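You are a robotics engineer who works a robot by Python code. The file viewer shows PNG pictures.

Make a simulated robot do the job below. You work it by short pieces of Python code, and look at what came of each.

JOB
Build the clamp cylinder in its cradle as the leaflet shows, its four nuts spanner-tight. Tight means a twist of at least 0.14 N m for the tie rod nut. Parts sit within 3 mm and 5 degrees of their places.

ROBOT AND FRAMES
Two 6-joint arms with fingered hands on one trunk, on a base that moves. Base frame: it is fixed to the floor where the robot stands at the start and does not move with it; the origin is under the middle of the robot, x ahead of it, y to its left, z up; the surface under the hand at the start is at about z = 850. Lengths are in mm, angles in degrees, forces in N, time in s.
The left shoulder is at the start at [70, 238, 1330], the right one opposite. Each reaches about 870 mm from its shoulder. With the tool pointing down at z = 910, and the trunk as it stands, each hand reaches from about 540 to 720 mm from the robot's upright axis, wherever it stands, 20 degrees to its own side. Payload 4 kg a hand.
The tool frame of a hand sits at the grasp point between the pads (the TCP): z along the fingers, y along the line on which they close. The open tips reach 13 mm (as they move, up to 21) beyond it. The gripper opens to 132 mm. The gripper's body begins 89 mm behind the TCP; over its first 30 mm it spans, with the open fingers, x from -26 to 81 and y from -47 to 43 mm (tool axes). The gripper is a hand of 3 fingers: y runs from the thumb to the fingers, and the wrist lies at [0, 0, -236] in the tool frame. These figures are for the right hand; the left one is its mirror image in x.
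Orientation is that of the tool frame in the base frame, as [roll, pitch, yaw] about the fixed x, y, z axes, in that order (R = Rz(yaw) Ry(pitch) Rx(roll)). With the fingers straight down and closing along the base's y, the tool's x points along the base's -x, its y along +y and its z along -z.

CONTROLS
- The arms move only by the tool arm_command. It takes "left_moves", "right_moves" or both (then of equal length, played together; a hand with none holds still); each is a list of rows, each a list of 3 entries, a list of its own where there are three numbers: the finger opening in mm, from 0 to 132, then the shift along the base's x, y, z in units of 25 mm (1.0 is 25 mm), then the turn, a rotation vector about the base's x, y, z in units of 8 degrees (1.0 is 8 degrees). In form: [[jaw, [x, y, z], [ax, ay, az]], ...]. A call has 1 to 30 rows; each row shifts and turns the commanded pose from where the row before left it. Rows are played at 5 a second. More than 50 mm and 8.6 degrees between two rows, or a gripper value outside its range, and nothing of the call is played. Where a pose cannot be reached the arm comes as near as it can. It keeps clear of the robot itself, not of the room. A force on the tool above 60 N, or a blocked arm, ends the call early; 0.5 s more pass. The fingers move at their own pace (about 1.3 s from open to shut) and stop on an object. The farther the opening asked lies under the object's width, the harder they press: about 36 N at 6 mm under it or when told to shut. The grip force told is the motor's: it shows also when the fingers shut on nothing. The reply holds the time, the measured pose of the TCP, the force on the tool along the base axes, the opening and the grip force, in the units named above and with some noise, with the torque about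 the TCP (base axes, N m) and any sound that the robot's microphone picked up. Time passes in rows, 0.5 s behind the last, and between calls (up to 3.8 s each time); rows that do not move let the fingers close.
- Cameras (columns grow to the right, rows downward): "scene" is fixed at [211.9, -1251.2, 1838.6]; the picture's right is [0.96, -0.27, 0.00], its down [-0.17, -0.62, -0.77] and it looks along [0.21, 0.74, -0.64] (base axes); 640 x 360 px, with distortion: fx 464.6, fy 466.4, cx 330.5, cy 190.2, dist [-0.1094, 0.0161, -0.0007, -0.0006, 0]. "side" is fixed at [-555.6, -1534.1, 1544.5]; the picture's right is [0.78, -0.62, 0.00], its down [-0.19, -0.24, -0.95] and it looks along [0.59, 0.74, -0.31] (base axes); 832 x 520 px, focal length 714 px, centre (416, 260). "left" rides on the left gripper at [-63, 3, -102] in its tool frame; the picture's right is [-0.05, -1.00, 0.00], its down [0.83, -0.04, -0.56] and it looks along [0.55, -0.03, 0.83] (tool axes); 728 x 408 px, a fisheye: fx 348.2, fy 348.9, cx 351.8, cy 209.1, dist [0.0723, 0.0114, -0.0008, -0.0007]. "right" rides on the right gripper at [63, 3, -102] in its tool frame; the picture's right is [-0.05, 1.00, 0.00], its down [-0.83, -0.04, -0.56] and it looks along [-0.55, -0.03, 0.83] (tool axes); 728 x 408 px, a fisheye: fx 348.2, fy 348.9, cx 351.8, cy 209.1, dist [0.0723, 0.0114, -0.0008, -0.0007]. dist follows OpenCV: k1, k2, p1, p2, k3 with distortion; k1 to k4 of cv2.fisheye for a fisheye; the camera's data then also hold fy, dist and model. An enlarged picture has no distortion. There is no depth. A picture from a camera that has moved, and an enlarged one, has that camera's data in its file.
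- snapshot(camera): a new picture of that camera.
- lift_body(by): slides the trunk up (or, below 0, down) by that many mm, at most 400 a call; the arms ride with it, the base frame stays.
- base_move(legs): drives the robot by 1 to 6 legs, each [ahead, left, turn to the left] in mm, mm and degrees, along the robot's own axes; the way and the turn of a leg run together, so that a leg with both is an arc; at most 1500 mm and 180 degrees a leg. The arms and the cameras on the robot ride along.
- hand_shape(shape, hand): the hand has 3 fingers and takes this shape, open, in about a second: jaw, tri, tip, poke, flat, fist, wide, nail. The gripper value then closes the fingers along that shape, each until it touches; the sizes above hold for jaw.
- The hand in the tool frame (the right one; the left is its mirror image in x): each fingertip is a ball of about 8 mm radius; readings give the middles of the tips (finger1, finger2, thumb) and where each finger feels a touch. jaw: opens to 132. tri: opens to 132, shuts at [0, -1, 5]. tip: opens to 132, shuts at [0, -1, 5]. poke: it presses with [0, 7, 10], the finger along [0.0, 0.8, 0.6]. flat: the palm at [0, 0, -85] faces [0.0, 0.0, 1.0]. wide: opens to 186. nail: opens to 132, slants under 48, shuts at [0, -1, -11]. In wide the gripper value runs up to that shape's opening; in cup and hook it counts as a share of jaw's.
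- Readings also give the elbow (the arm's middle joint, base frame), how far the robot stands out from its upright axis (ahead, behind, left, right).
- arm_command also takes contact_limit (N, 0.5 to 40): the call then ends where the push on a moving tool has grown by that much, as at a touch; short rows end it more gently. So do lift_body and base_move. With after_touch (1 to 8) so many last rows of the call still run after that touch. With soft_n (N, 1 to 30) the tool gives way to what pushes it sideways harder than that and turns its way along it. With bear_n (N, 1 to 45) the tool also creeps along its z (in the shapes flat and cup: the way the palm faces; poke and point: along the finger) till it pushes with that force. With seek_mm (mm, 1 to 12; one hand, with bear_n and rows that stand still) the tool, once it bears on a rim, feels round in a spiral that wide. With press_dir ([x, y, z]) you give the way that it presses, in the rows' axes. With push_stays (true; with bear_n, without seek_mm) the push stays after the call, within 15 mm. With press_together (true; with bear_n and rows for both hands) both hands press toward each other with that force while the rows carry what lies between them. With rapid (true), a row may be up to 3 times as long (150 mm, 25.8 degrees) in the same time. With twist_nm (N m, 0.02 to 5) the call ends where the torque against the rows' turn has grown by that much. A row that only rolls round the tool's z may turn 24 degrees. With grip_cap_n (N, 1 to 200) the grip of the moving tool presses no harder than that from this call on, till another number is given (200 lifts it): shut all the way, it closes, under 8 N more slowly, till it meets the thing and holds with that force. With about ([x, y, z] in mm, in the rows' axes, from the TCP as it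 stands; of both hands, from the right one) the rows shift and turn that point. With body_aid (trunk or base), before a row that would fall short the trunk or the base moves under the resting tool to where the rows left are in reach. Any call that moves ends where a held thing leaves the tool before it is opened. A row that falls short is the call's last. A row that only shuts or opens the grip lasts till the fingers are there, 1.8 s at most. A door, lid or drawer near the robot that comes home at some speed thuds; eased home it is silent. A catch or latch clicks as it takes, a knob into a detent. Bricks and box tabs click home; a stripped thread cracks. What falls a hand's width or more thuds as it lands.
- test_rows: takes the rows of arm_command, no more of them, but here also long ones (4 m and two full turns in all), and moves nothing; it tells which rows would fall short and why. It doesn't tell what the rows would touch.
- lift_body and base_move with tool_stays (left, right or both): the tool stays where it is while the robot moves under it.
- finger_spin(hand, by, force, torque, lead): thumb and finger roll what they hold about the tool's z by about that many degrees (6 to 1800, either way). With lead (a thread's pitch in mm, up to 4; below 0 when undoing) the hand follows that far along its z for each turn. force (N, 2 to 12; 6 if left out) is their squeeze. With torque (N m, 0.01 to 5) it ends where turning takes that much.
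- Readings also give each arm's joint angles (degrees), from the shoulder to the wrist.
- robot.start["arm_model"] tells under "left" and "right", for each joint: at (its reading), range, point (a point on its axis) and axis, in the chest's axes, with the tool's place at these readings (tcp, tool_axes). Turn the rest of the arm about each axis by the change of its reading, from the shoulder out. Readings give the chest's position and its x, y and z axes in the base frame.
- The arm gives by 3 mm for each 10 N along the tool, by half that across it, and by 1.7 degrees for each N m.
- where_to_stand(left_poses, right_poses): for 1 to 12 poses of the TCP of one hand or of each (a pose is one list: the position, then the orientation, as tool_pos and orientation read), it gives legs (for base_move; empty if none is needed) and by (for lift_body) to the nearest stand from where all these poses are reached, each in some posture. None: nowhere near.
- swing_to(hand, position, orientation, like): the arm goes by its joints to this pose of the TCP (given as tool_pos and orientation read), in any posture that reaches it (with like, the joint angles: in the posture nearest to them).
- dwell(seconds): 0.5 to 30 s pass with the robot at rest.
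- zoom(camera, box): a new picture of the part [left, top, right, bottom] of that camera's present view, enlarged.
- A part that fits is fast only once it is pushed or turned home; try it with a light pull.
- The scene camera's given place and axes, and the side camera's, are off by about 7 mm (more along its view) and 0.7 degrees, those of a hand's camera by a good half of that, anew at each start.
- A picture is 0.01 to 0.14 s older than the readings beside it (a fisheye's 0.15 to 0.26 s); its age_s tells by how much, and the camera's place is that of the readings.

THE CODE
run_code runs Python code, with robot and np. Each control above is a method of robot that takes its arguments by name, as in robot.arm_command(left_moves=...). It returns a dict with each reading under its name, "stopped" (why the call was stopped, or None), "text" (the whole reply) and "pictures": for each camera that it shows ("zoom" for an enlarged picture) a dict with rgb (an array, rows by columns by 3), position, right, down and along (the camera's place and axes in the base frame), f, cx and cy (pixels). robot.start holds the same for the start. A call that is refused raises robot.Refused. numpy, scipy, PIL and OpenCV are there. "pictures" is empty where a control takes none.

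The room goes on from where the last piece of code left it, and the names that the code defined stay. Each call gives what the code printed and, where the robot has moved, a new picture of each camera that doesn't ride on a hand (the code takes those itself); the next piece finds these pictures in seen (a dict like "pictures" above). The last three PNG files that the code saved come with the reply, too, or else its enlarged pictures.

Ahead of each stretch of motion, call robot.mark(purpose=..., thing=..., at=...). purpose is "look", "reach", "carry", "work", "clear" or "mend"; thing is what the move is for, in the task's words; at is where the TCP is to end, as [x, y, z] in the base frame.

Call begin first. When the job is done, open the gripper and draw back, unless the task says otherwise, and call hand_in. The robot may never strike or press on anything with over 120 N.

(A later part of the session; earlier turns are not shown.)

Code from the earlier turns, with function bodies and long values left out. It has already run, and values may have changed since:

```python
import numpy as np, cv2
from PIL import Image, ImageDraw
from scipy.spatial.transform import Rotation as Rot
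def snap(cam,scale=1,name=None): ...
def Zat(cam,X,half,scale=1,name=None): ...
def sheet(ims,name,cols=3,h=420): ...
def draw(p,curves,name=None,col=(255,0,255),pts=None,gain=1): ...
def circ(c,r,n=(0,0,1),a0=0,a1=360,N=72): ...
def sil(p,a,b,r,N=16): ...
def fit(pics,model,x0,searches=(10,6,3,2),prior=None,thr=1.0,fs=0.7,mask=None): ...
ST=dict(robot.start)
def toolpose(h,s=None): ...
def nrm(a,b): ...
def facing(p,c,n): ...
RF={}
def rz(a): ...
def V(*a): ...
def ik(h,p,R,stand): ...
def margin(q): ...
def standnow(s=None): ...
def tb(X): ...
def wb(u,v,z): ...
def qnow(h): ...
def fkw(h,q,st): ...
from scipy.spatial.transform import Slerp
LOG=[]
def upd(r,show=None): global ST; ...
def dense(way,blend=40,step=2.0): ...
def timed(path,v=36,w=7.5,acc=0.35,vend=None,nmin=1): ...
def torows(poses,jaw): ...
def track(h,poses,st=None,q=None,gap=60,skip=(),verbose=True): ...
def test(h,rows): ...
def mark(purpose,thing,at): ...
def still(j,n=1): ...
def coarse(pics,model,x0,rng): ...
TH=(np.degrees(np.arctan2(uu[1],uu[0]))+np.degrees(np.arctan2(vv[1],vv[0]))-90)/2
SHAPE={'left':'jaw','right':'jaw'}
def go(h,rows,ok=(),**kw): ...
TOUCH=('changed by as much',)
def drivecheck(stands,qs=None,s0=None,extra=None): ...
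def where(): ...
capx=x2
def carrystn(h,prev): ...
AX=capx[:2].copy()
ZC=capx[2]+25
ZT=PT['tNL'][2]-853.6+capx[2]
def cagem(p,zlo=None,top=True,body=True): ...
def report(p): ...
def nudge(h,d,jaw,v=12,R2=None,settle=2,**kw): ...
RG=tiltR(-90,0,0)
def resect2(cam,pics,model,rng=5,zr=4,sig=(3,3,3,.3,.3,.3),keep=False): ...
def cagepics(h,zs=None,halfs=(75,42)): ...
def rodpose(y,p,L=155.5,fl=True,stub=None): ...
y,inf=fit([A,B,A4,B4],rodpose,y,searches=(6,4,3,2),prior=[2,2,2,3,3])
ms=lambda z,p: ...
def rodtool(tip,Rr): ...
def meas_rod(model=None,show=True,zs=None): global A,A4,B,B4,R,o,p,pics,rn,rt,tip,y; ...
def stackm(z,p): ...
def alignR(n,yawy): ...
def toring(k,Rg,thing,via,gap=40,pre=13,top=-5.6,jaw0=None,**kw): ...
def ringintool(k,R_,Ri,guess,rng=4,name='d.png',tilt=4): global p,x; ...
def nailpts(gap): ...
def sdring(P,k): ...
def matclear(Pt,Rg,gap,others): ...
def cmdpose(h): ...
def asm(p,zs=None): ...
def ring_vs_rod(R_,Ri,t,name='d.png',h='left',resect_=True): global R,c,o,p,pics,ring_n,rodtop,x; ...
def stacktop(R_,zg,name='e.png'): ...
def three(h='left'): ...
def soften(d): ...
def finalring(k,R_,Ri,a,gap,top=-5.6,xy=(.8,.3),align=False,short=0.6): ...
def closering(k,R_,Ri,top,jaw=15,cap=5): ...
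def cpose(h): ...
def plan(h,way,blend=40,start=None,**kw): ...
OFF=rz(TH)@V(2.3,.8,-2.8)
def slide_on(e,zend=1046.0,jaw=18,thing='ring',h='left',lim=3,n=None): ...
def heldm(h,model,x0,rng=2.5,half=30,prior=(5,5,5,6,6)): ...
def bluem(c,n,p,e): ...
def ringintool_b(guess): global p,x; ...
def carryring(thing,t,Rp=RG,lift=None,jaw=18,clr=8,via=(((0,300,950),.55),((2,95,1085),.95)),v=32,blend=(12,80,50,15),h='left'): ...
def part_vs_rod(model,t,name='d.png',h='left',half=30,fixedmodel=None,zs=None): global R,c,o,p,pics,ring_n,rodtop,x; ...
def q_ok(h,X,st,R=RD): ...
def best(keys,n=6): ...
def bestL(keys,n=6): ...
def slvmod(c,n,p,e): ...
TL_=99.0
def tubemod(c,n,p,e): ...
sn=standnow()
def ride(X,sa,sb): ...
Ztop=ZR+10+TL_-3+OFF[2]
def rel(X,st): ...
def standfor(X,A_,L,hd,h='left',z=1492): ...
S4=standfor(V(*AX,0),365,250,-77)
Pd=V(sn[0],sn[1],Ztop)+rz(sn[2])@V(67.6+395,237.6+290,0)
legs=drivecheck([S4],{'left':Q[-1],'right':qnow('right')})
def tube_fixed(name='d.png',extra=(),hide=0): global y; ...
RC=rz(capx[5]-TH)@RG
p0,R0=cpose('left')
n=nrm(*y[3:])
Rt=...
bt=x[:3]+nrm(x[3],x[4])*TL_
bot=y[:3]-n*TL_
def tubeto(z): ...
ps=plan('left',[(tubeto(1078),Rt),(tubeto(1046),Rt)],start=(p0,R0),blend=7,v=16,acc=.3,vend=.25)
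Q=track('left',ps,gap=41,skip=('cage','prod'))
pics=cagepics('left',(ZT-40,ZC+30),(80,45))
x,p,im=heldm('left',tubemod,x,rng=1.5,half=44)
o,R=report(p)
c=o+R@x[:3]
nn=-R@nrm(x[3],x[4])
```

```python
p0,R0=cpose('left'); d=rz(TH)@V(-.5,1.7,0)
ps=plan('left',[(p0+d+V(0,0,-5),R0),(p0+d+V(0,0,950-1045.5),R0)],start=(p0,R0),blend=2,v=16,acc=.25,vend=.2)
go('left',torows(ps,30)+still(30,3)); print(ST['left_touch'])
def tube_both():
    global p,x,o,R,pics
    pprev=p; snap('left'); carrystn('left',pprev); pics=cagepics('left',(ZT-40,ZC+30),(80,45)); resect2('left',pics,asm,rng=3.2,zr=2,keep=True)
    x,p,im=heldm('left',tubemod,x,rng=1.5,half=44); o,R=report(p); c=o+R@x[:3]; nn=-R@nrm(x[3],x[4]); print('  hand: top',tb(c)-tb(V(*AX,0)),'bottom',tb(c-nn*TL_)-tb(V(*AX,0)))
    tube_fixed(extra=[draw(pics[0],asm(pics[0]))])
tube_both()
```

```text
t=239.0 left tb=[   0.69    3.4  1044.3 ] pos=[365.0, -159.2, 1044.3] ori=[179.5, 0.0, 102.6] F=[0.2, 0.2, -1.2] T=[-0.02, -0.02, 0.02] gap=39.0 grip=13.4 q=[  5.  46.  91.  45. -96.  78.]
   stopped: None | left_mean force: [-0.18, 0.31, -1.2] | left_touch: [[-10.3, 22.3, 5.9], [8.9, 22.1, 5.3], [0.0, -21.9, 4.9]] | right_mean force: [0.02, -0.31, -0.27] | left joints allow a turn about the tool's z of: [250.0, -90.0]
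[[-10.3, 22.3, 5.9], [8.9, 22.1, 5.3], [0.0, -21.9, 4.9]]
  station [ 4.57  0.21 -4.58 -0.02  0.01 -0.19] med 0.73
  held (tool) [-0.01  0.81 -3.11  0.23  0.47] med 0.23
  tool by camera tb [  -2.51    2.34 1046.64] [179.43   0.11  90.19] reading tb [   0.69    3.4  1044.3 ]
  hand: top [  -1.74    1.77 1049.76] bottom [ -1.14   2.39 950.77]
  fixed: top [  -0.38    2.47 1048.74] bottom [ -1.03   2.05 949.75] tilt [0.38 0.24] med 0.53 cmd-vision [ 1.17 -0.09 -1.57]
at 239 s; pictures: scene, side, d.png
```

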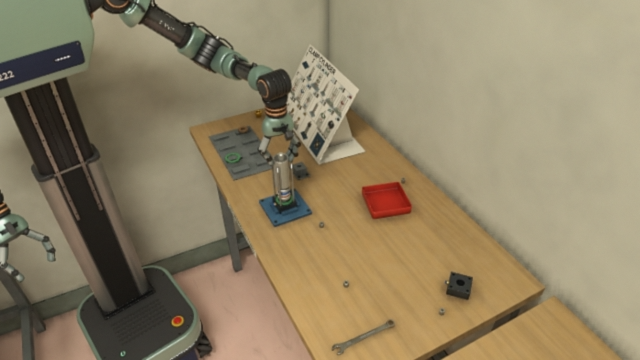

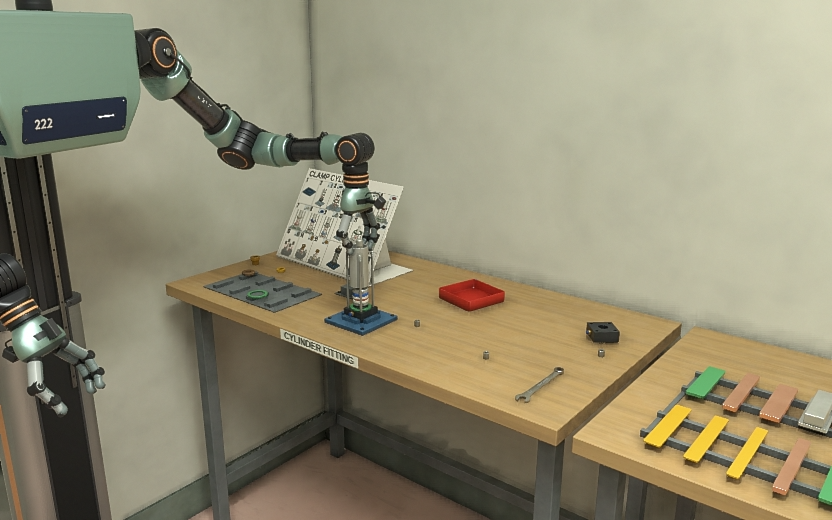

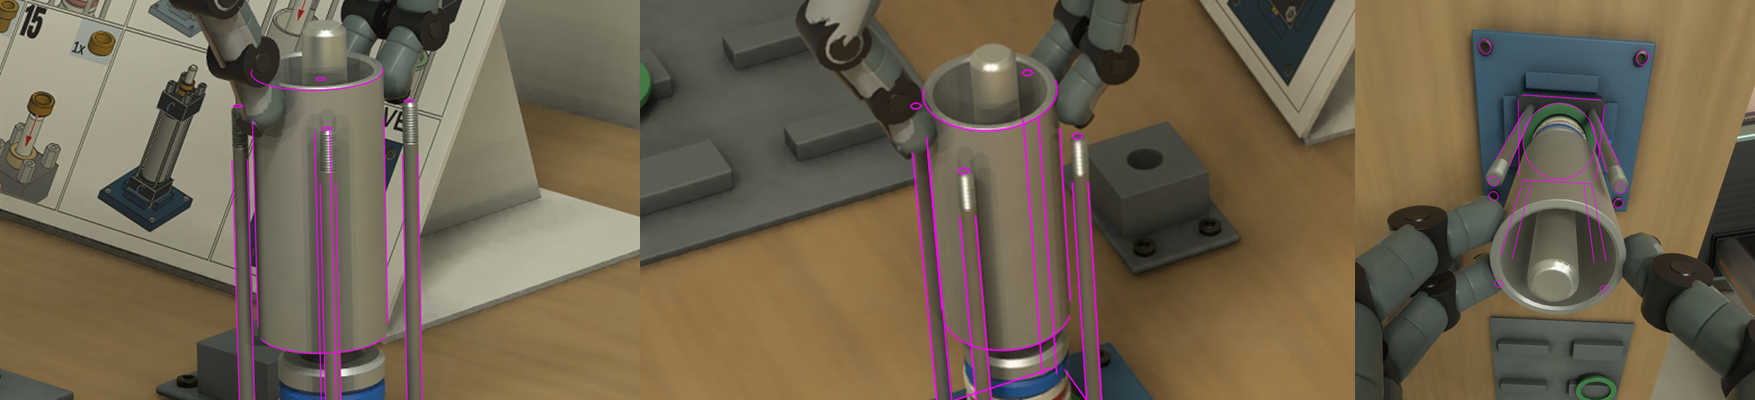

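```python
nudge('left',rz(TH)@V(.8,-1.1,-3),30,v=2.5,settle=3); tube_both()
```

```text
t=240.3 left tb=[   0.94    1.29 1041.3 ] pos=[365.7, -161.2, 1041.3] ori=[179.5, 0.1, 102.6] F=[0.1, 0.7, -1.9] T=[-0.02, 0.02, 0.0] gap=39.0 grip=13.1 q=[  5.  45.  90.  45. -95.  77.]
   stopped: None | left_mean force: [0.31, -0.33, -1.12] | left_touch: [[-9.9, 21.5, 5.3], [8.9, 22.4, 4.5], [0.7, -22.2, 4.2]] | right_mean force: [-0.07, -0.04, 0.06] | left joints allow a turn about the tool's z of: [250.0, -90.0]
  station [ 4.31  1.67 -4.29 -0.01 -0.15 -0.12] med 0.75
  held (tool) [-0.02  0.81 -3.18  0.24  0.45] med 0.22
  tool by camera tb [  -0.8     0.56 1043.69] [179.43   0.14  90.23] reading tb [   0.94    1.29 1041.3 ]
  hand: top [  -0.03   -0.01 1046.88] bottom [  0.55   0.53 947.88]
  fixed: top [  -0.28   -0.38 1046.76] bottom [ -1.51  -1.19 947.77] tilt [0.71 0.47] med 0.44 cmd-vision [ 2.55  1.76 -1.85]
at 240 s; pictures: scene, side, d.png
```

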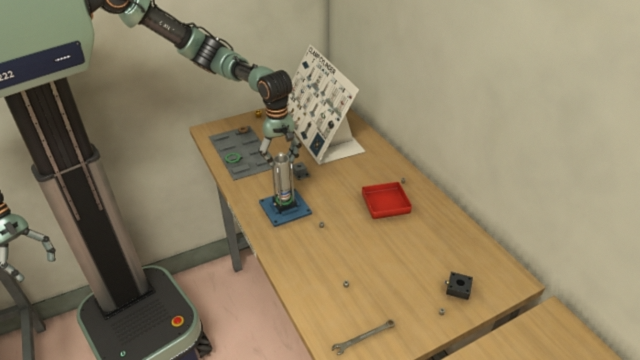

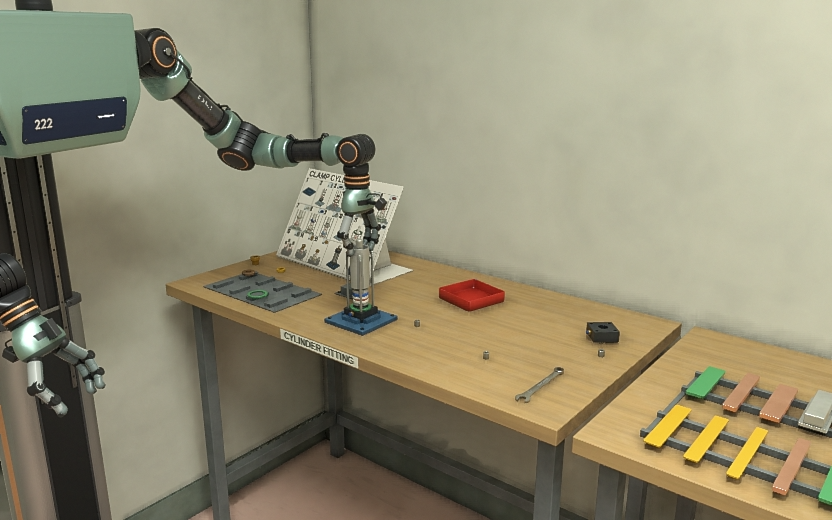

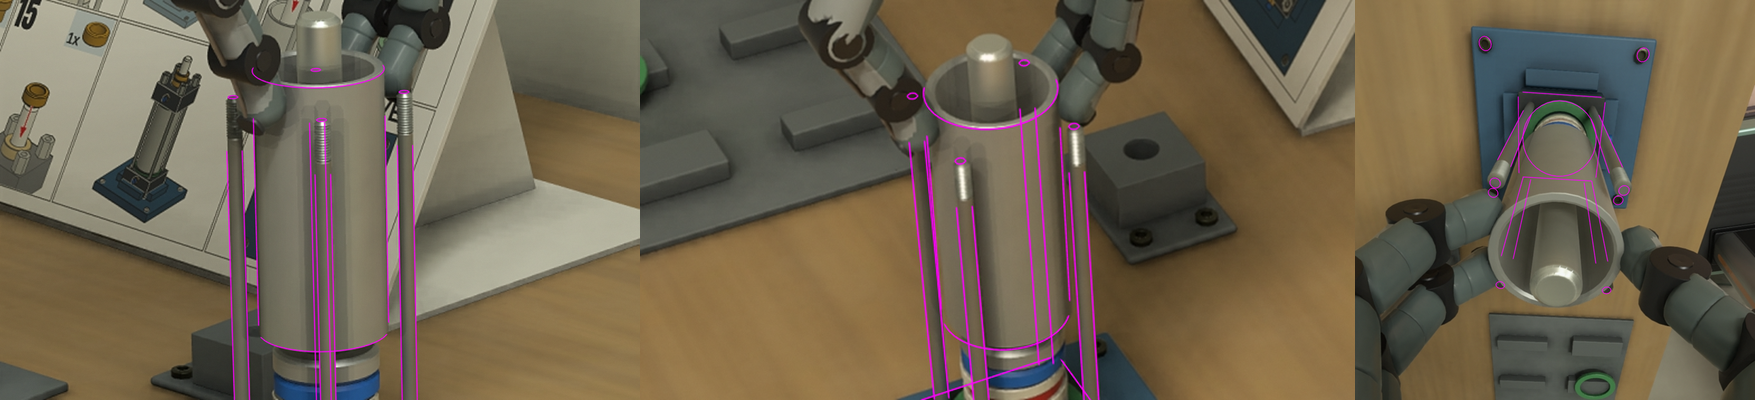

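```python
go('left',[[30,[0,0,-3/25],[0,0,0]]]*4+[[30,[0,0,-4.5/25],[0,0,0]]]*8+[[30,[0,0,-2/25],[0,0,0]]]*5,ok=TOUCH,contact_limit=7); print(ST['left_touch'])
tube_both()
A=Zat('side',V(*AX,900),30); B=Zat('scene',V(*AX,900),34); sheet([np.clip(q['rgb']*1.5,0,255).astype(np.uint8) for q in(A,B)],'e.png',2,400)
```

```text
t=244.4 left tb=[  0.93   0.78 989.9 ] pos=[365.8, -161.7, 989.9] ori=[179.5, 0.1, 102.6] F=[-0.4, 0.7, 1.8] T=[-0.03, 0.01, -0.03] gap=39.3 grip=13.0 q=[  6.  39.  83.  39. -90.  72.]
   stopped: stopped in row 17 (left hand): the force on the tool changed by as much as was asked; the commanded pose now lies on the row's line, as far along as the tool got | left_touch: [[-9.5, 22.3, 5.8], [9.1, 22.6, 4.9], [0.7, -21.6, 4.5]] | left joints allow a turn about the tool's z of: [240.0, -100.0] | stopped in row 17 (left hand): the force on the tool changed by as much as was asked; the commanded pose now lies on the row's line, as far along as the tool got
[[-9.5, 22.3, 5.8], [9.1, 22.6, 4.9], [0.7, -21.6, 4.5]]
  station [ 4.    2.33 -5.3  -0.06 -0.35 -0.07] med 0.58
  held (tool) [ 0.05  0.91 -3.64  0.56  0.28] med 0.26
  tool by camera tb [ -1.2   -0.01 992.03] [179.31   0.11  89.91] reading tb [  0.93   0.78 989.9 ]
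  hand: top [ -0.35  -0.52 995.68] bottom [ -0.13  -0.24 896.68]
  fixed: top [ -0.14  -0.53 994.97] bottom [ -0.58  -1.25 895.98] tilt [0.25 0.41] med 0.48 cmd-vision [ 2.51  1.97 -3.6 ]
at 244 s; pictures: scene, side, d.png, e.png
```

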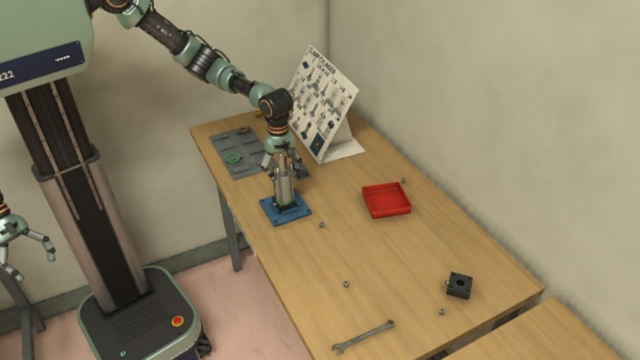

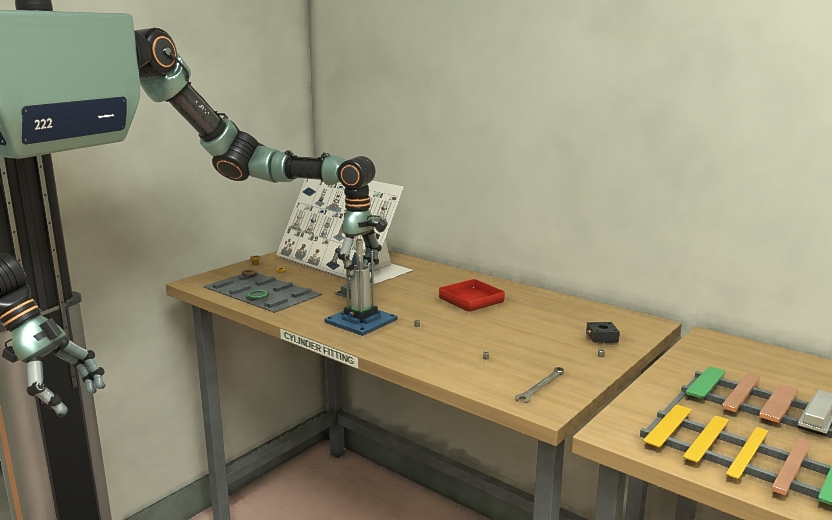

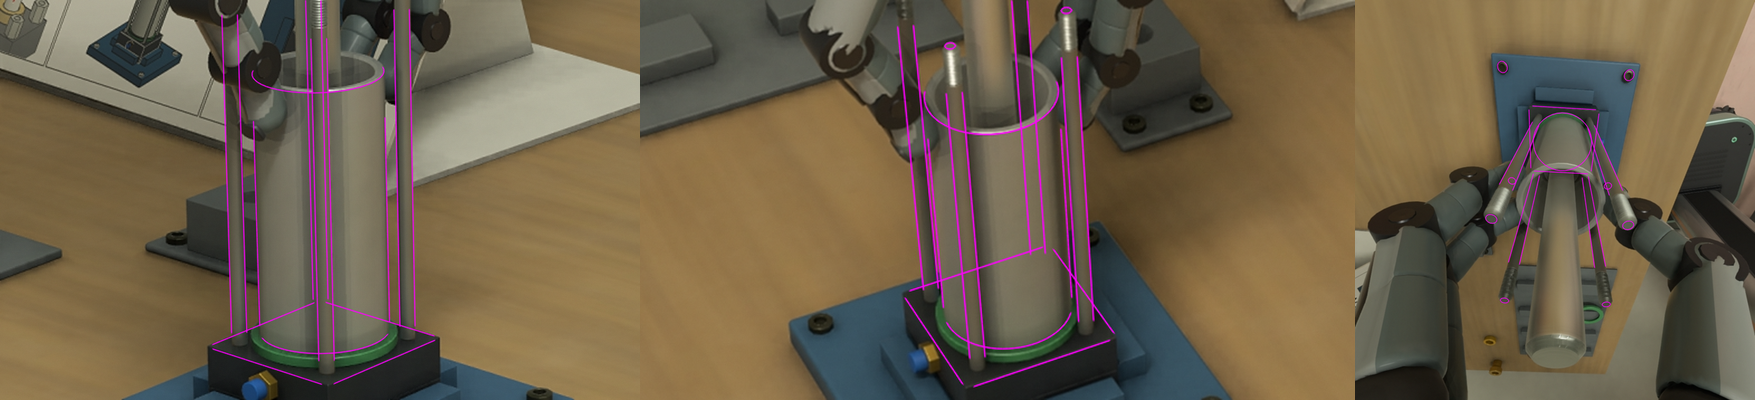

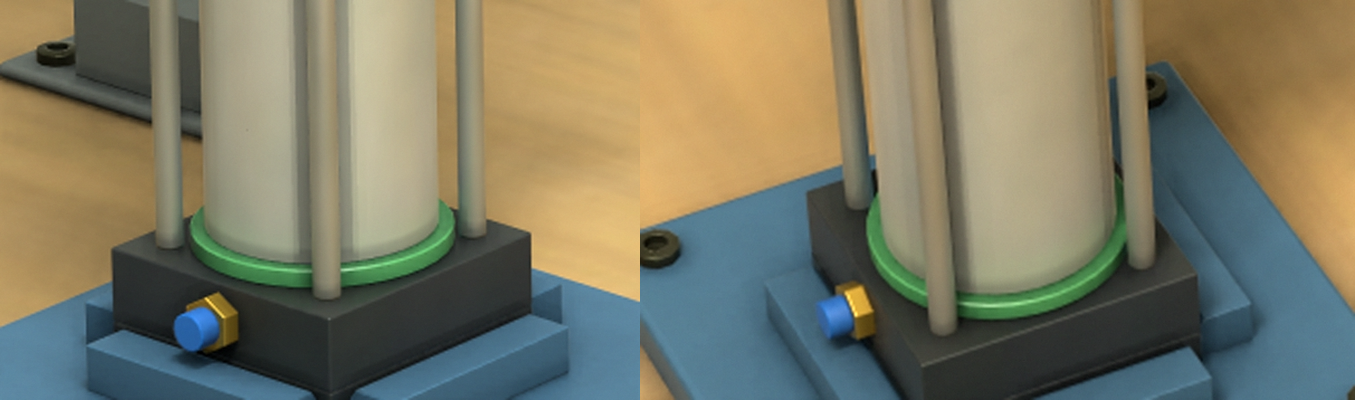

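```python
ZTU=995.1
p0,R0=cpose('left'); up=p0+V(0,0,105); mark('clear','tube',up)
go('left',still(58,2)+torows(plan('left',[(up,R0)],start=(p0,R0),v=30,acc=.35),[58,64,70,80]))
for l in LOG:
    if 60<l['t']<87 and 'left_finger_gap' in l: print(l['t'],l['left_shape'],l['left_finger_gap'],l['left_finger_force'],l['left_fingertips'],l.get('left_touch'),np.round(tb(l['left_tool_pos']),1))
for yy in(0,-45,-90,90):
    Rg=rz(yy)@RG; so=ik('left',RF['g1'][:3]+V(0,0,-9),Rg,standnow()); print(yy,np.round(so[0]),matclear(RF['g1'][:3]-Rg@V(1,.5,-2.5),Rg,56,()))
```

```text
t=247.4 left tb=[   0.77    4.2  1092.2 ] pos=[364.9, -158.4, 1092.2] ori=[179.5, 0.1, 102.6] F=[-0.3, 1.0, 0.4] T=[0.0, 0.01, -0.04] gap=78.7 grip=0.1 q=[   6.   51.   96.   51. -100.   82.]
   stopped: None | left joints allow a turn about the tool's z of: [250.0, -90.0]
61.2 nail 49.1 0.0 [[-11.9, 32.2, -11.1], [11.4, 32.3, -9.9], [0.0, -33.5, -11.7]] None [-89.1 162.6 853.6]
62.1 nail 49.1 0.1 [[-11.9, 32.2, -11.1], [11.4, 32.3, -9.9], [0.0, -33.5, -11.7]] None [-87.3 161.4 852.9]
63.3 nail 48.7 0.1 [[-11.9, 32.2, -11.1], [11.4, 32.3, -9.9], [0.0, -33.5, -11.7]] [None, None, [2.3, -26.9, -3.0]] [-87.8 162.7 851.9]
64.1 nail 50.9 0.0 [[-12.3, 34.4, -9.4], [12.1, 33.7, -8.0], [0.5, -36.2, -7.7]] None [-89.8 164.6 853.3]
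64.9 nail 49.8 5.2 [[-12.3, 31.3, -10.1], [11.6, 31.8, -9.9], [-0.2, -32.2, -11.2]] None [-91.5 162.2 848.4]
65.9 nail 42.9 1.5 [[-11.8, 30.5, -11.5], [11.8, 30.0, -10.2], [1.0, -31.2, -11.8]] [[-6.8, 26.2, -2.8], [7.5, 26.2, -3.9], [2.8, -25.6, -4.0]] [-91.8 162.3 848.3]
66.7 nail 42.8 5.2 [[-11.8, 30.5, -11.5], [11.8, 30.0, -10.2], [1.0, -31.2, -11.8]] [[-7.4, 25.6, -2.7], [7.6, 26.2, -2.2], [2.9, -25.4, -4.5]] [-91.9 162.3 848.3]
67.6 nail 42.3 5.1 [[-11.8, 30.5, -11.5], [11.8, 30.0, -10.2], [-0.3, -31.1, -11.6]] [[-6.6, 25.3, -3.3], [8.3, 26.2, -3.2], [2.7, -25.2, -3.2]] [-89.4 161.1 858.7]
69.6 nail 42.3 4.9 [[-11.8, 30.5, -11.5], [11.8, 30.0, -10.2], [-0.3, -31.1, -11.6]] [[-7.1, 26.6, -3.2], [7.8, 26.6, -2.9], [2.4, -25.5, -3.0]] [-89.3 161.  858.6]
73.0 nail 42.7 5.0 [[-11.8, 30.5, -11.5], [11.8, 30.0, -10.2], [-0.3, -31.1, -11.6]] [[-7.2, 26.2, -3.0], [8.4, 26.7, -3.1], [3.9, -24.9, -3.2]] [  -4.8   -0.4 1050.5]
74.1 nail 42.7 4.9 [[-11.8, 30.5, -11.5], [11.8, 30.0, -10.2], [-0.3, -31.1, -11.6]] [[-7.1, 26.6, -2.8], [8.1, 26.4, -2.4], [3.8, -25.3, -2.6]] [   2.8    0.6 1035.5]
74.6 nail 42.7 5.2 [[-11.8, 30.5, -11.5], [11.8, 30.0, -10.2], [-0.3, -31.1, -11.6]] [[-7.6, 26.2, -3.1], [7.5, 25.9, -3.1], [3.6, -25.2, -3.0]] [   2.9    0.6 1035.6]
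75.3 nail 42.7 5.0 [[-11.8, 30.5, -11.5], [11.8, 30.0, -10.2], [-0.3, -31.1, -11.6]] [[-7.4, 26.3, -2.4], [8.9, 26.6, -2.9], [4.5, -25.0, -2.5]] [   0.3    1.4 1034.5]
77.0 nail 42.7 5.3 [[-11.8, 30.5, -11.5], [11.8, 30.0, -10.2], [-0.3, -31.1, -11.6]] [[-6.3, 25.4, -3.2], [8.5, 25.9, -3.0], [3.9, -25.5, -3.2]] [   2.4    0.6 1016.9]
80.0 nail 42.7 5.1 [[-11.8, 30.5, -11.5], [11.8, 30.0, -10.2], [-0.3, -31.1, -11.6]] [[-7.3, 26.3, -3.4], [7.5, 25.5, -2.8], [4.2, -25.1, -3.1]] [  0.3   1.4 960.3]
80.8 nail 42.7 4.8 [[-11.8, 30.5, -11.5], [11.8, 30.0, -10.2], [-0.3, -31.1, -11.6]] [[-6.8, 26.2, -3.2], [7.5, 25.9, -3.1], [3.8, -25.1, -4.0]] [  1.3   1.5 957.6]
82.0 nail 50.1 0.0 [[-12.2, 32.3, -8.8], [12.2, 32.6, -9.1], [0.3, -34.7, -10.0]] None [  1.1   1.2 957.7]
86.9 nail 33.7 0.0 [[-11.1, 24.5, -10.2], [12.7, 25.0, -10.9], [-0.2, -26.6, -11.6]] None [-54.4 407.1 878.8]
0 [-54.  53.  95.  48. -39.  83.] {'mat': 14.4, 'rib': 3.3}
-45 [-54.  53.  95.  48. -39.  38.] {'mat': 14.4, 'rib': 3.7}
-90 [-54.  53.  95.  48. -39.  -7.] {'mat': 14.4, 'rib': 14.5}
90 [-54.  53.  95.  48. -39. 173.] {'mat': 14.4, 'rib': 15.4}
at 247 s; pictures: scene, side
```

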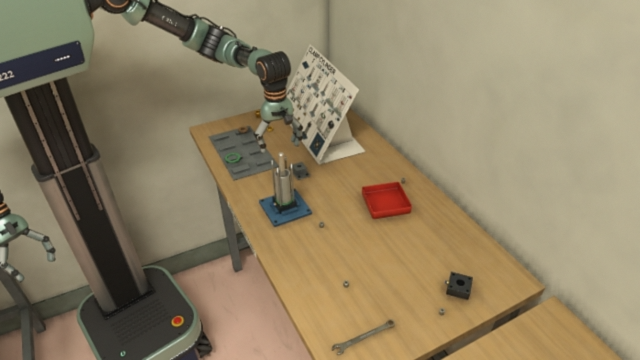

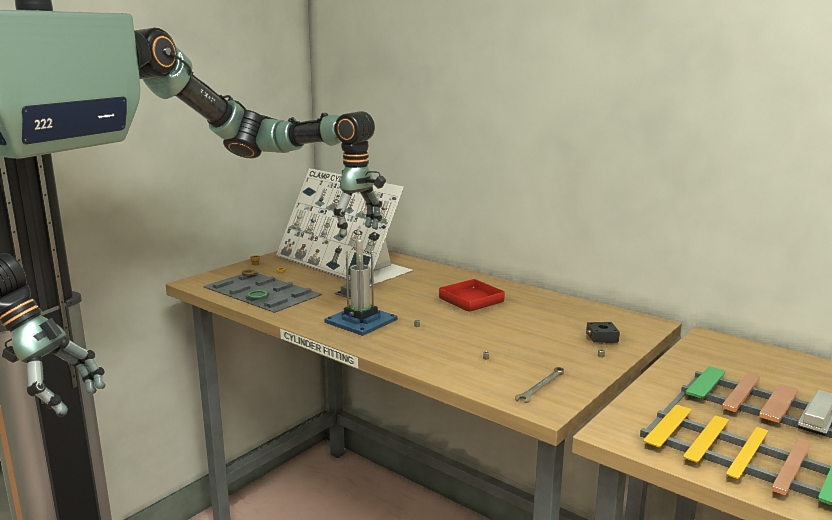

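```python
RG2=rz(-90)@RC; SHAPE['left']='nail'; OFFM=rz(TH)@V(1.0,1.0,-3.8)
P=RF['g1'][:3]-RG2@V(.8,.6,-5.6)+OFFM; mark('reach','second green gasket',P)
upd(robot.hand_shape(shape='nail',hand='left'),['left'])
p0,R0=cpose('left'); sl=Slerp([0,1],Rot.from_matrix([R0,RG2]))
for via in([(wb(-25,75,1075),sl(.15).as_matrix()),(wb(-60,250,950),sl(.7).as_matrix())],[(wb(-45,60,1075),sl(.15).as_matrix()),(wb(-65,220,940),sl(.7).as_matrix())]):
    ps=plan('left',via+[(P+V(0,0,45),RG2),(P+V(0,0,17),RG2)],start=(p0,R0),blend=[40,60,22],v=34,acc=.3,vend=.2); Q=track('left',ps,gap=60)
    if Q is not None and min(margin(q) for q in Q)>3: break
test('left',torows(ps,53))
```

```text
t=248.3 left tb=[   0.87    4.18 1091.9 ] pos=[365.0, -158.4, 1091.9] ori=[179.5, 0.1, 102.6] F=[-0.9, 0.8, 0.4] T=[0.01, -0.02, 0.02] gap=130.8 grip=0.0 q=[   6.   51.   96.   51. -100.   82.]
  unreachable at 5 [ -31.68  108.38 1051.16]
  unreachable at 7 [ -54.88  139.04 1008.31]
  test: left hand would fall short: row 14 (row 14: joint 1 at its end (1 is at the shoulder); short by 23.0 mm and 6.0 degrees; another posture of the arm reaches the last pose; with body_aid the robot looks for a place from which the rows are in reach)
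left fingertips at the last pose, as now bent (base frame): [[237.0, 61.0, 874.0], [261.0, 67.0, 874.0], [216.0, 209.0, 875.0]]
at 248 s; pictures: scene, side
```

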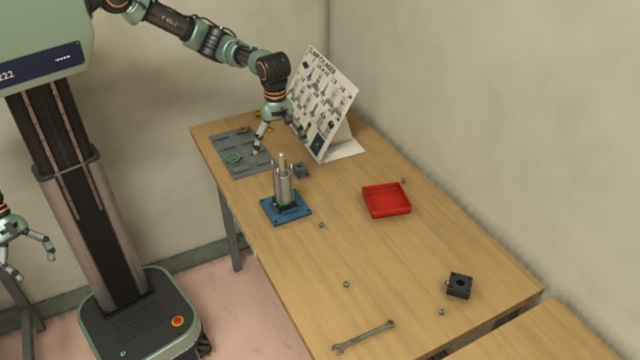

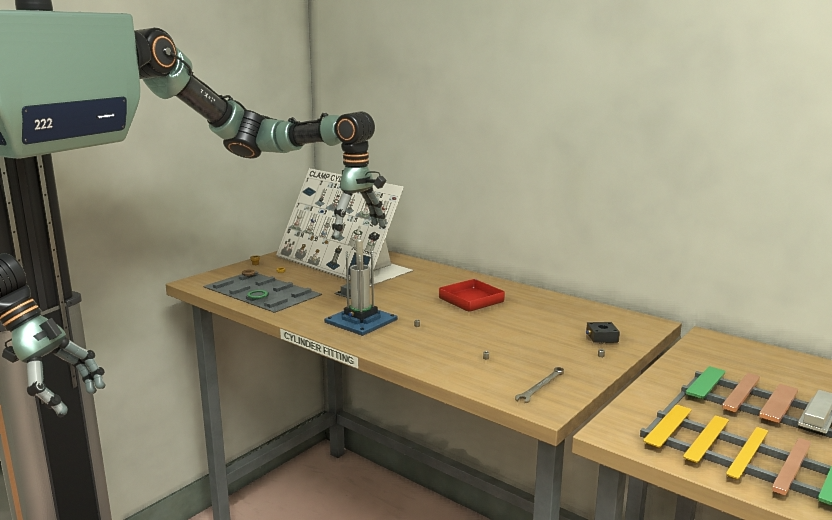

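```python
def nearq(h,p,R,st,q):
    so=[s+360*np.round((q-s)/360) for s in ik(h,p,R,st)]; return min(so,key=lambda s:np.abs(s-q).sum())
def jarc(h,A,B,st=None,N=14,q=None,Rlin=True):
    "poses from A to B with the shoulder and elbow joints going evenly and the tool turning evenly"
    st=st or standnow(); q=qnow(h) if q is None else q; qa=nearq(h,*A,st,q); qb=nearq(h,*B,st,qa); sl=Slerp([0,1],Rot.from_matrix([A[1],B[1]])); out=[]
    for t in np.linspace(0,1,N):
        P_,R_=fkw(h,qa*(1-t)+qb*t,st)[:2]
        if Rlin: w=P_-236*R_[:,2]; R_=sl(t).as_matrix(); P_=w+236*R_[:,2]
        out.append((P_,R_))
    ea=A[0]-out[0][0]; eb=B[0]-out[-1][0]
    return [(a+ea*(1-t)+eb*t,b) for (a,b),t in zip(out,np.linspace(0,1,N))]
arc=jarc('left',(p0,R0),(P+V(0,0,40),RG2)); print(np.round([tb(a) for a,_ in arc]).tolist())
ps=timed(dense(arc+[(P+V(0,0,17),RG2)],blend=16),v=34,acc=.3,vend=.2); Q=track('left',ps,gap=75); test('left',torows(ps,53))
```

```text
[[1.0, 2.0, 1092.0], [-1.0, 20.0, 1065.0], [-3.0, 40.0, 1040.0], [-7.0, 61.0, 1017.0], [-10.0, 84.0, 996.0], [-15.0, 107.0, 977.0], [-20.0, 132.0, 960.0], [-25.0, 158.0, 946.0], [-31.0, 184.0, 933.0], [-37.0, 210.0, 923.0], [-44.0, 238.0, 914.0], [-50.0, 265.0, 908.0], [-57.0, 292.0, 904.0], [-65.0, 319.0, 902.0]]
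  16 rows; q min [-66.  51.  95.  47. -99.  -0.] max [  6.  69. 103.  56. -31.  81.] end [-59.  59.  99.  48. -36.  -0.] margin 0.0 max step 8.5 clear (4, 'cage/finger')
  test: every row is in reach
left fingertips at the last pose, as now bent (base frame): [[238.0, 61.0, 874.0], [261.0, 67.0, 874.0], [217.0, 209.0, 875.0]]
at 248 s; pictures: scene, side
```

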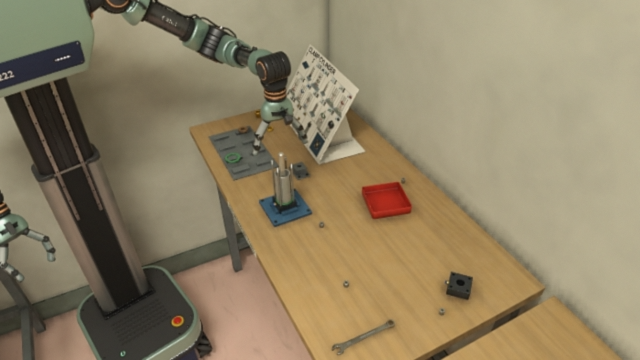

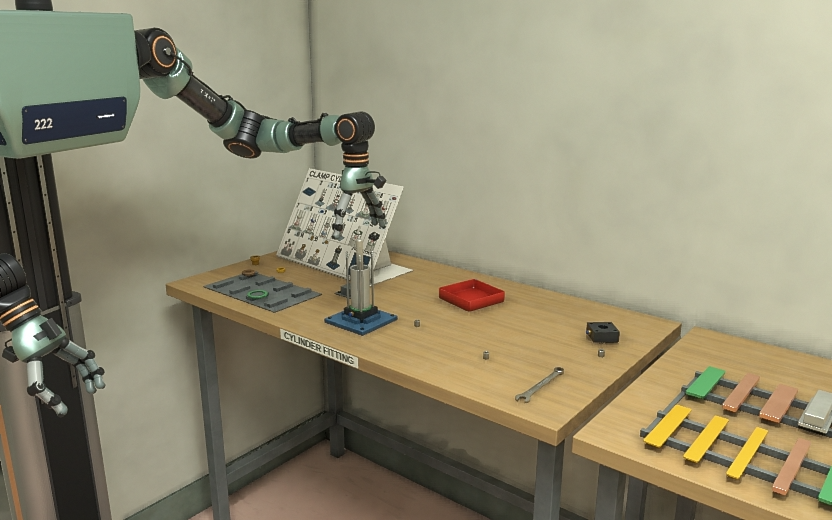

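```python
W1=(wb(-22,62,1078),rz(-5)@R0)
arc=jarc('left',W1,(P+V(0,0,20),RG2))
ps=timed(dense([(p0,R0)]+arc+[(P+V(0,0,15),RG2)],blend=[25]+[16]*len(arc)),v=34,acc=.3,vend=.2); Q=track('left',ps,gap=75); test('left',torows(ps,53)); print(np.round([tb(a) for a,_ in ps]).tolist())
```

```text
Traceback (most recent call last):
  File "code170", line 3, in <module>
    ps=timed(dense([(p0,R0)]+arc+[(P+V(0,0,15),RG2)],blend=[25]+[16]*len(arc)),v=34,acc=.3,vend=.2); Q=track('left',ps,gap=75); test('left',torows(ps,53)); print(np.round([tb(a) for a,_ in ps]).tolist())
             ~~~~~^^^^^^^^^^^^^^^^^^^^^^^^^^^^^^^^^^^^^^^^^^^^^^^^^^^^^^^^^^^^
ValueError: operands could not be broadcast together with remapped shapes [original->remapped]: (15,)  and requested shape (14,)
at 248 s; pictures: none, as the robot has not moved
```

```python
ps=timed(dense([(p0,R0)]+arc+[(P+V(0,0,15),RG2)],blend=20),v=34,acc=.3,vend=.2); Q=track('left',ps,gap=75); test('left',torows(ps,53)); print(np.round([tb(a) for a,_ in ps]).tolist())
```

```text
17 rows; q min [-60.  51.  95.  48. -99.  -1.] max [  6.  69. 107.  64. -36.  87.] end [-59.  58.  98.  48. -36.  -1.] margin 6.3 max step 9.7 clear (25, 'cage/finger')
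  test: every row is in reach
left fingertips at the last pose, as now bent (base frame): [[237.0, 61.0, 873.0], [261.0, 67.0, 873.0], [216.0, 209.0, 873.0]]
[[1.0, 2.0, 1092.0], [-2.0, 10.0, 1090.0], [-9.0, 27.0, 1086.0], [-18.0, 53.0, 1080.0], [-23.0, 73.0, 1059.0], [-25.0, 88.0, 1035.0], [-27.0, 104.0, 1013.0], [-29.0, 123.0, 992.0], [-32.0, 143.0, 972.0], [-36.0, 164.0, 954.0], [-40.0, 188.0, 937.0], [-44.0, 212.0, 922.0], [-49.0, 238.0, 909.0], [-54.0, 264.0, 898.0], [-58.0, 286.0, 891.0], [-62.0, 304.0, 886.0], [-64.0, 316.0, 883.0], [-65.0, 319.0, 877.0]]
at 248 s; pictures: scene, side
```

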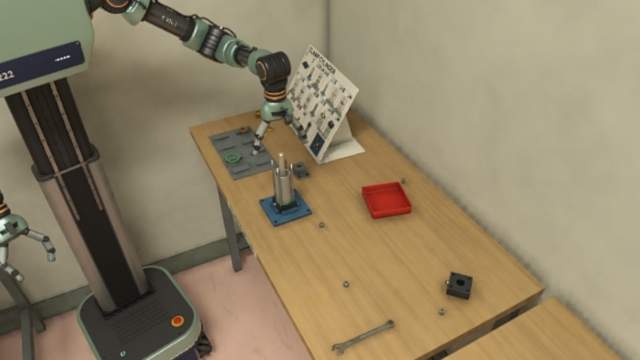

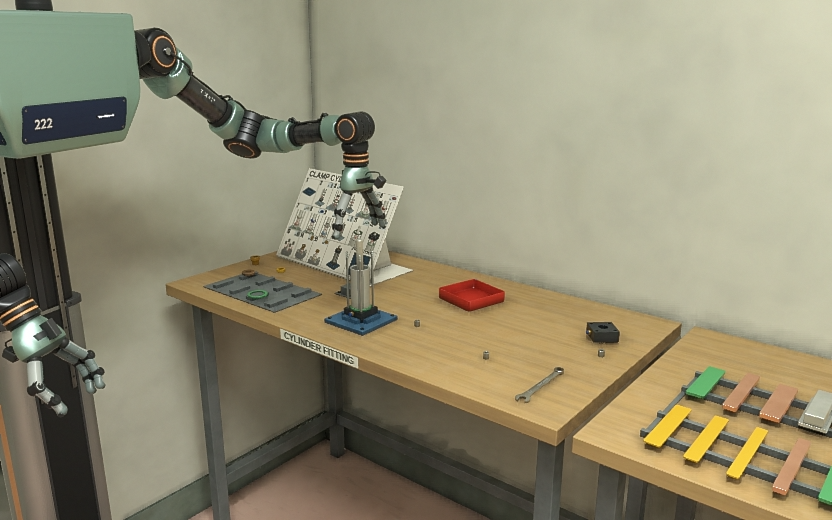

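```python
go('left',torows(ps,np.r_[110,90,70,np.full(len(ps)-4,52)])+still(52,4)); print(ST['left_fingertips'])
def gaskm(c,n,p,e):
    a=facing(p,c,n); return [circ(c-n*.4,26.5,n,N=70),circ(c-n*.4,19.75,n,N=50),circ(c-n*3.6,26.5,n,a-60,a+60,N=24)]
x,p,im=heldm('left',gaskm,V(.8,.6,9.4,0,0),rng=5,half=40); A=Zat('side',RF['g1'][:3],50); sheet([im,A],'d.png',2,440)
```

```text
t=253.2 left tb=[-64.82 320.91 876.7 ] pos=[232.3, 136.6, 876.7] ori=[179.6, -0.1, 12.8] F=[0.1, -0.1, -0.5] T=[0.02, -0.04, 0.02] gap=51.7 grip=0.1 q=[-59.  58.  99.  47. -36.   0.]
   stopped: None | left_mean force: [-0.1, 0.09, 0.0] | right_mean force: [0.04, 0.13, -0.18] | left joints allow a turn about the tool's z of: [170.0, -170.0]
[[-11.0, 33.7, -8.5], [11.7, 34.0, -8.5], [1.1, -36.1, -9.3]]
  held (tool) [2.42 1.96 9.67 0.27 0.18] med 0.3
at 253 s; pictures: scene, side, d.png
```

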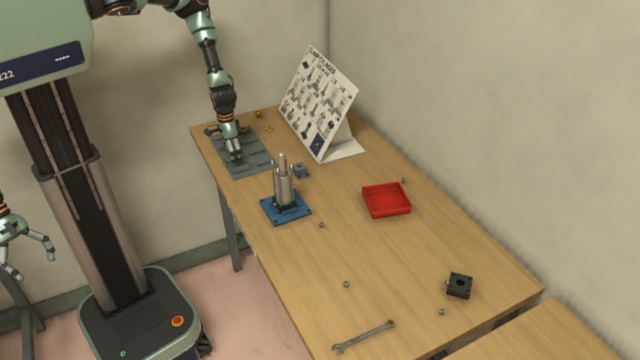

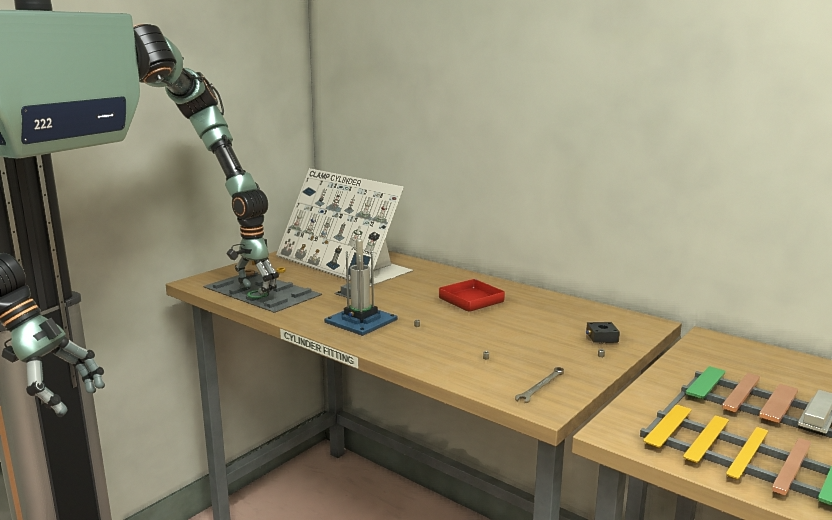

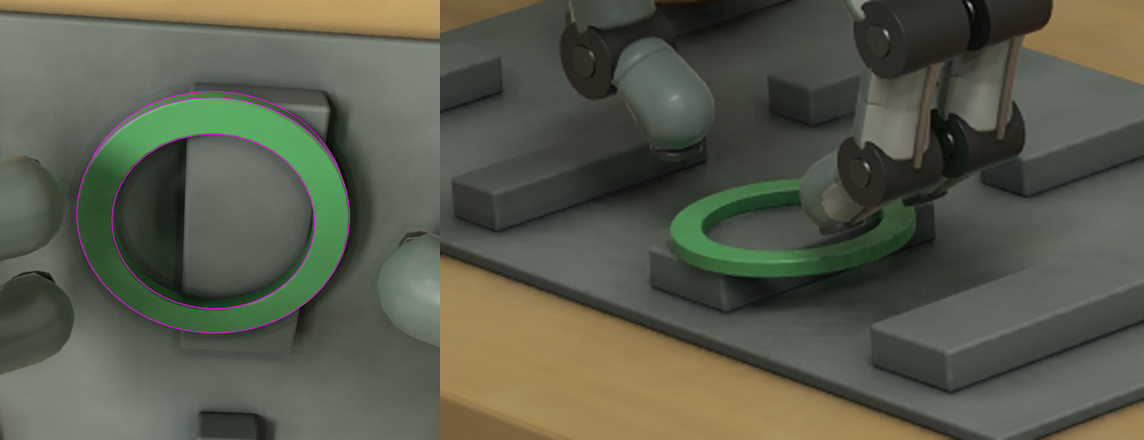

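```python
p0,R0=cpose('left'); D=x[:3]-V(.6,-.4,-5.1); D[:2]=soften(D[:2]); D[2]-=.7; print(D)
go('left',torows(plan('left',[(p0+R0@V(D[0],D[1],D[2]*.45),R0),(p0+R0@D,R0)],start=(p0,R0),blend=3,v=6,acc=.4,vend=.3),56)+still(56,3)); print(ST['left_fingertips'])
x,p,im=heldm('left',gaskm,V(.6,-.4,-5.1,0,0),rng=2.5,half=40); A=Zat('side',RF['g1'][:3],50); sheet([im,A],'d.png',2,440)
```

```text
[ 1.09  1.41 14.07]
t=254.9 left tb=[-64.4  317.23 863.9 ] pos=[233.5, 133.1, 863.9] ori=[179.6, -0.1, 12.8] F=[0.4, 0.3, -1.2] T=[0.01, 0.0, 0.03] gap=55.8 grip=0.1 q=[-55.  54.  96.  47. -39.  -5.]
   stopped: None | left_mean force: [0.19, -0.01, -0.11] | right_mean force: [-0.13, -0.16, 0.01] | left joints allow a turn about the tool's z of: [160.0, -170.0]
[[-11.3, 36.6, -4.5], [12.6, 36.6, -5.0], [0.2, -37.1, -7.2]]
  held (tool) [ 0.51 -0.8  -5.25  0.35  0.2 ] med 0.31
at 255 s; pictures: scene, side, d.png
```

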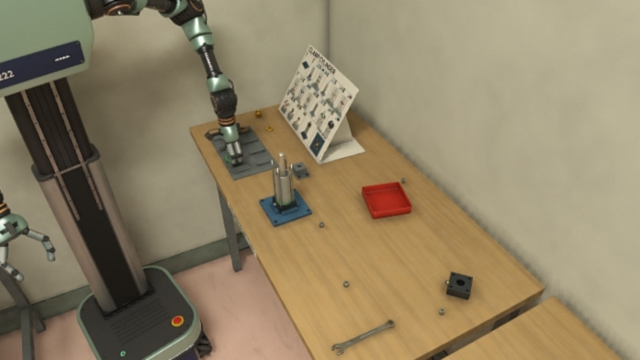

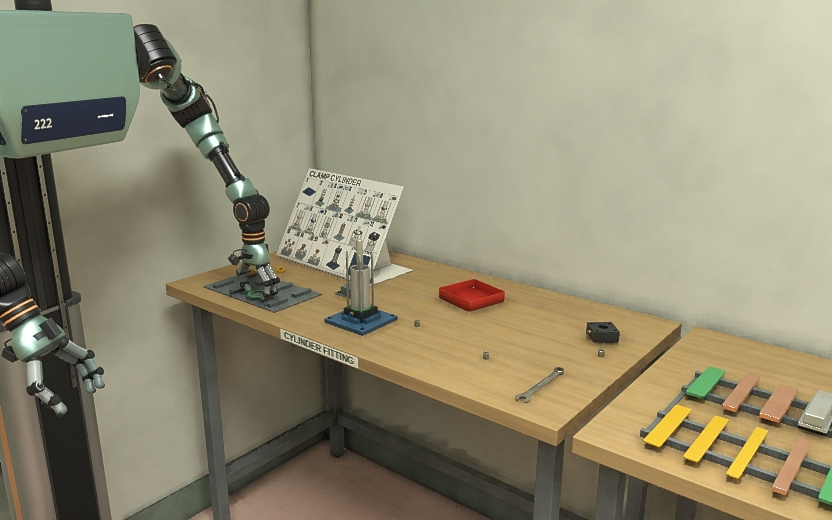

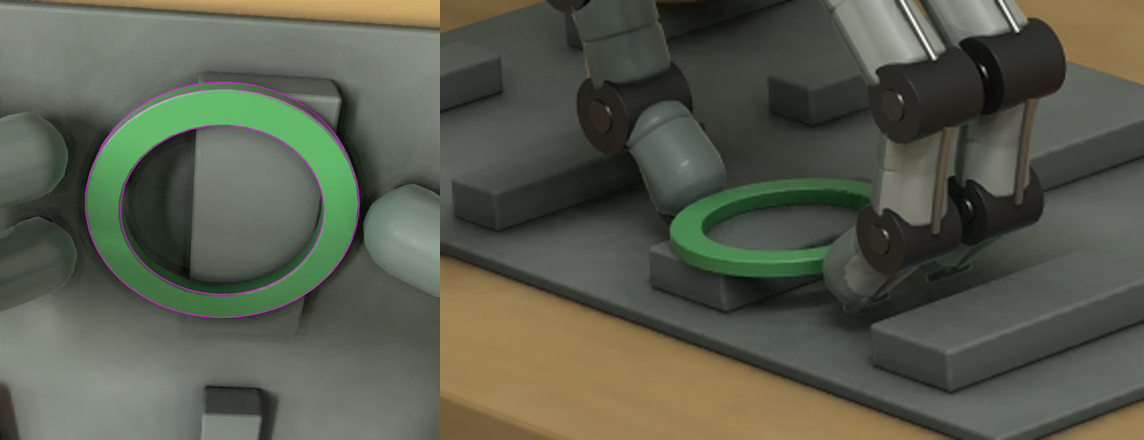

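```python
go('left',still(47.5,2)+still(32,4),grip_cap_n=5); print(ST['left_touch'],ST['left_fingertips'])
x,p,im=heldm('left',gaskm,V(.6,.4,-5.1,0,0),rng=2.5,half=40); A=Zat('side',RF['g1'][:3],50); sheet([im,A],'d.png',2,440)
```

```text
t=257.1 left tb=[-64.3  317.21 864.1 ] pos=[233.6, 133.1, 864.1] ori=[179.6, -0.1, 12.8] F=[-0.1, 0.7, -0.5] T=[0.01, -0.02, 0.02] gap=42.3 grip=5.2 q=[-55.  54.  96.  47. -39.  -5.]
   stopped: None | left_mean force: [-0.01, 0.23, 0.28] | left_touch: [[-7.2, 25.4, -2.7], [6.8, 26.6, -2.9], [-0.6, -24.7, -2.9]] | right_mean force: [0.06, -0.22, 0.2] | left joints allow a turn about the tool's z of: [160.0, -170.0]
[[-7.2, 25.4, -2.7], [6.8, 26.6, -2.9], [-0.6, -24.7, -2.9]] [[-11.5, 29.7, -9.7], [11.6, 30.6, -9.8], [-0.2, -30.8, -10.9]]
  held (tool) [ 0.44  1.03 -4.96  0.41  0.25] med 0.31
at 257 s; pictures: scene, side, d.png
```

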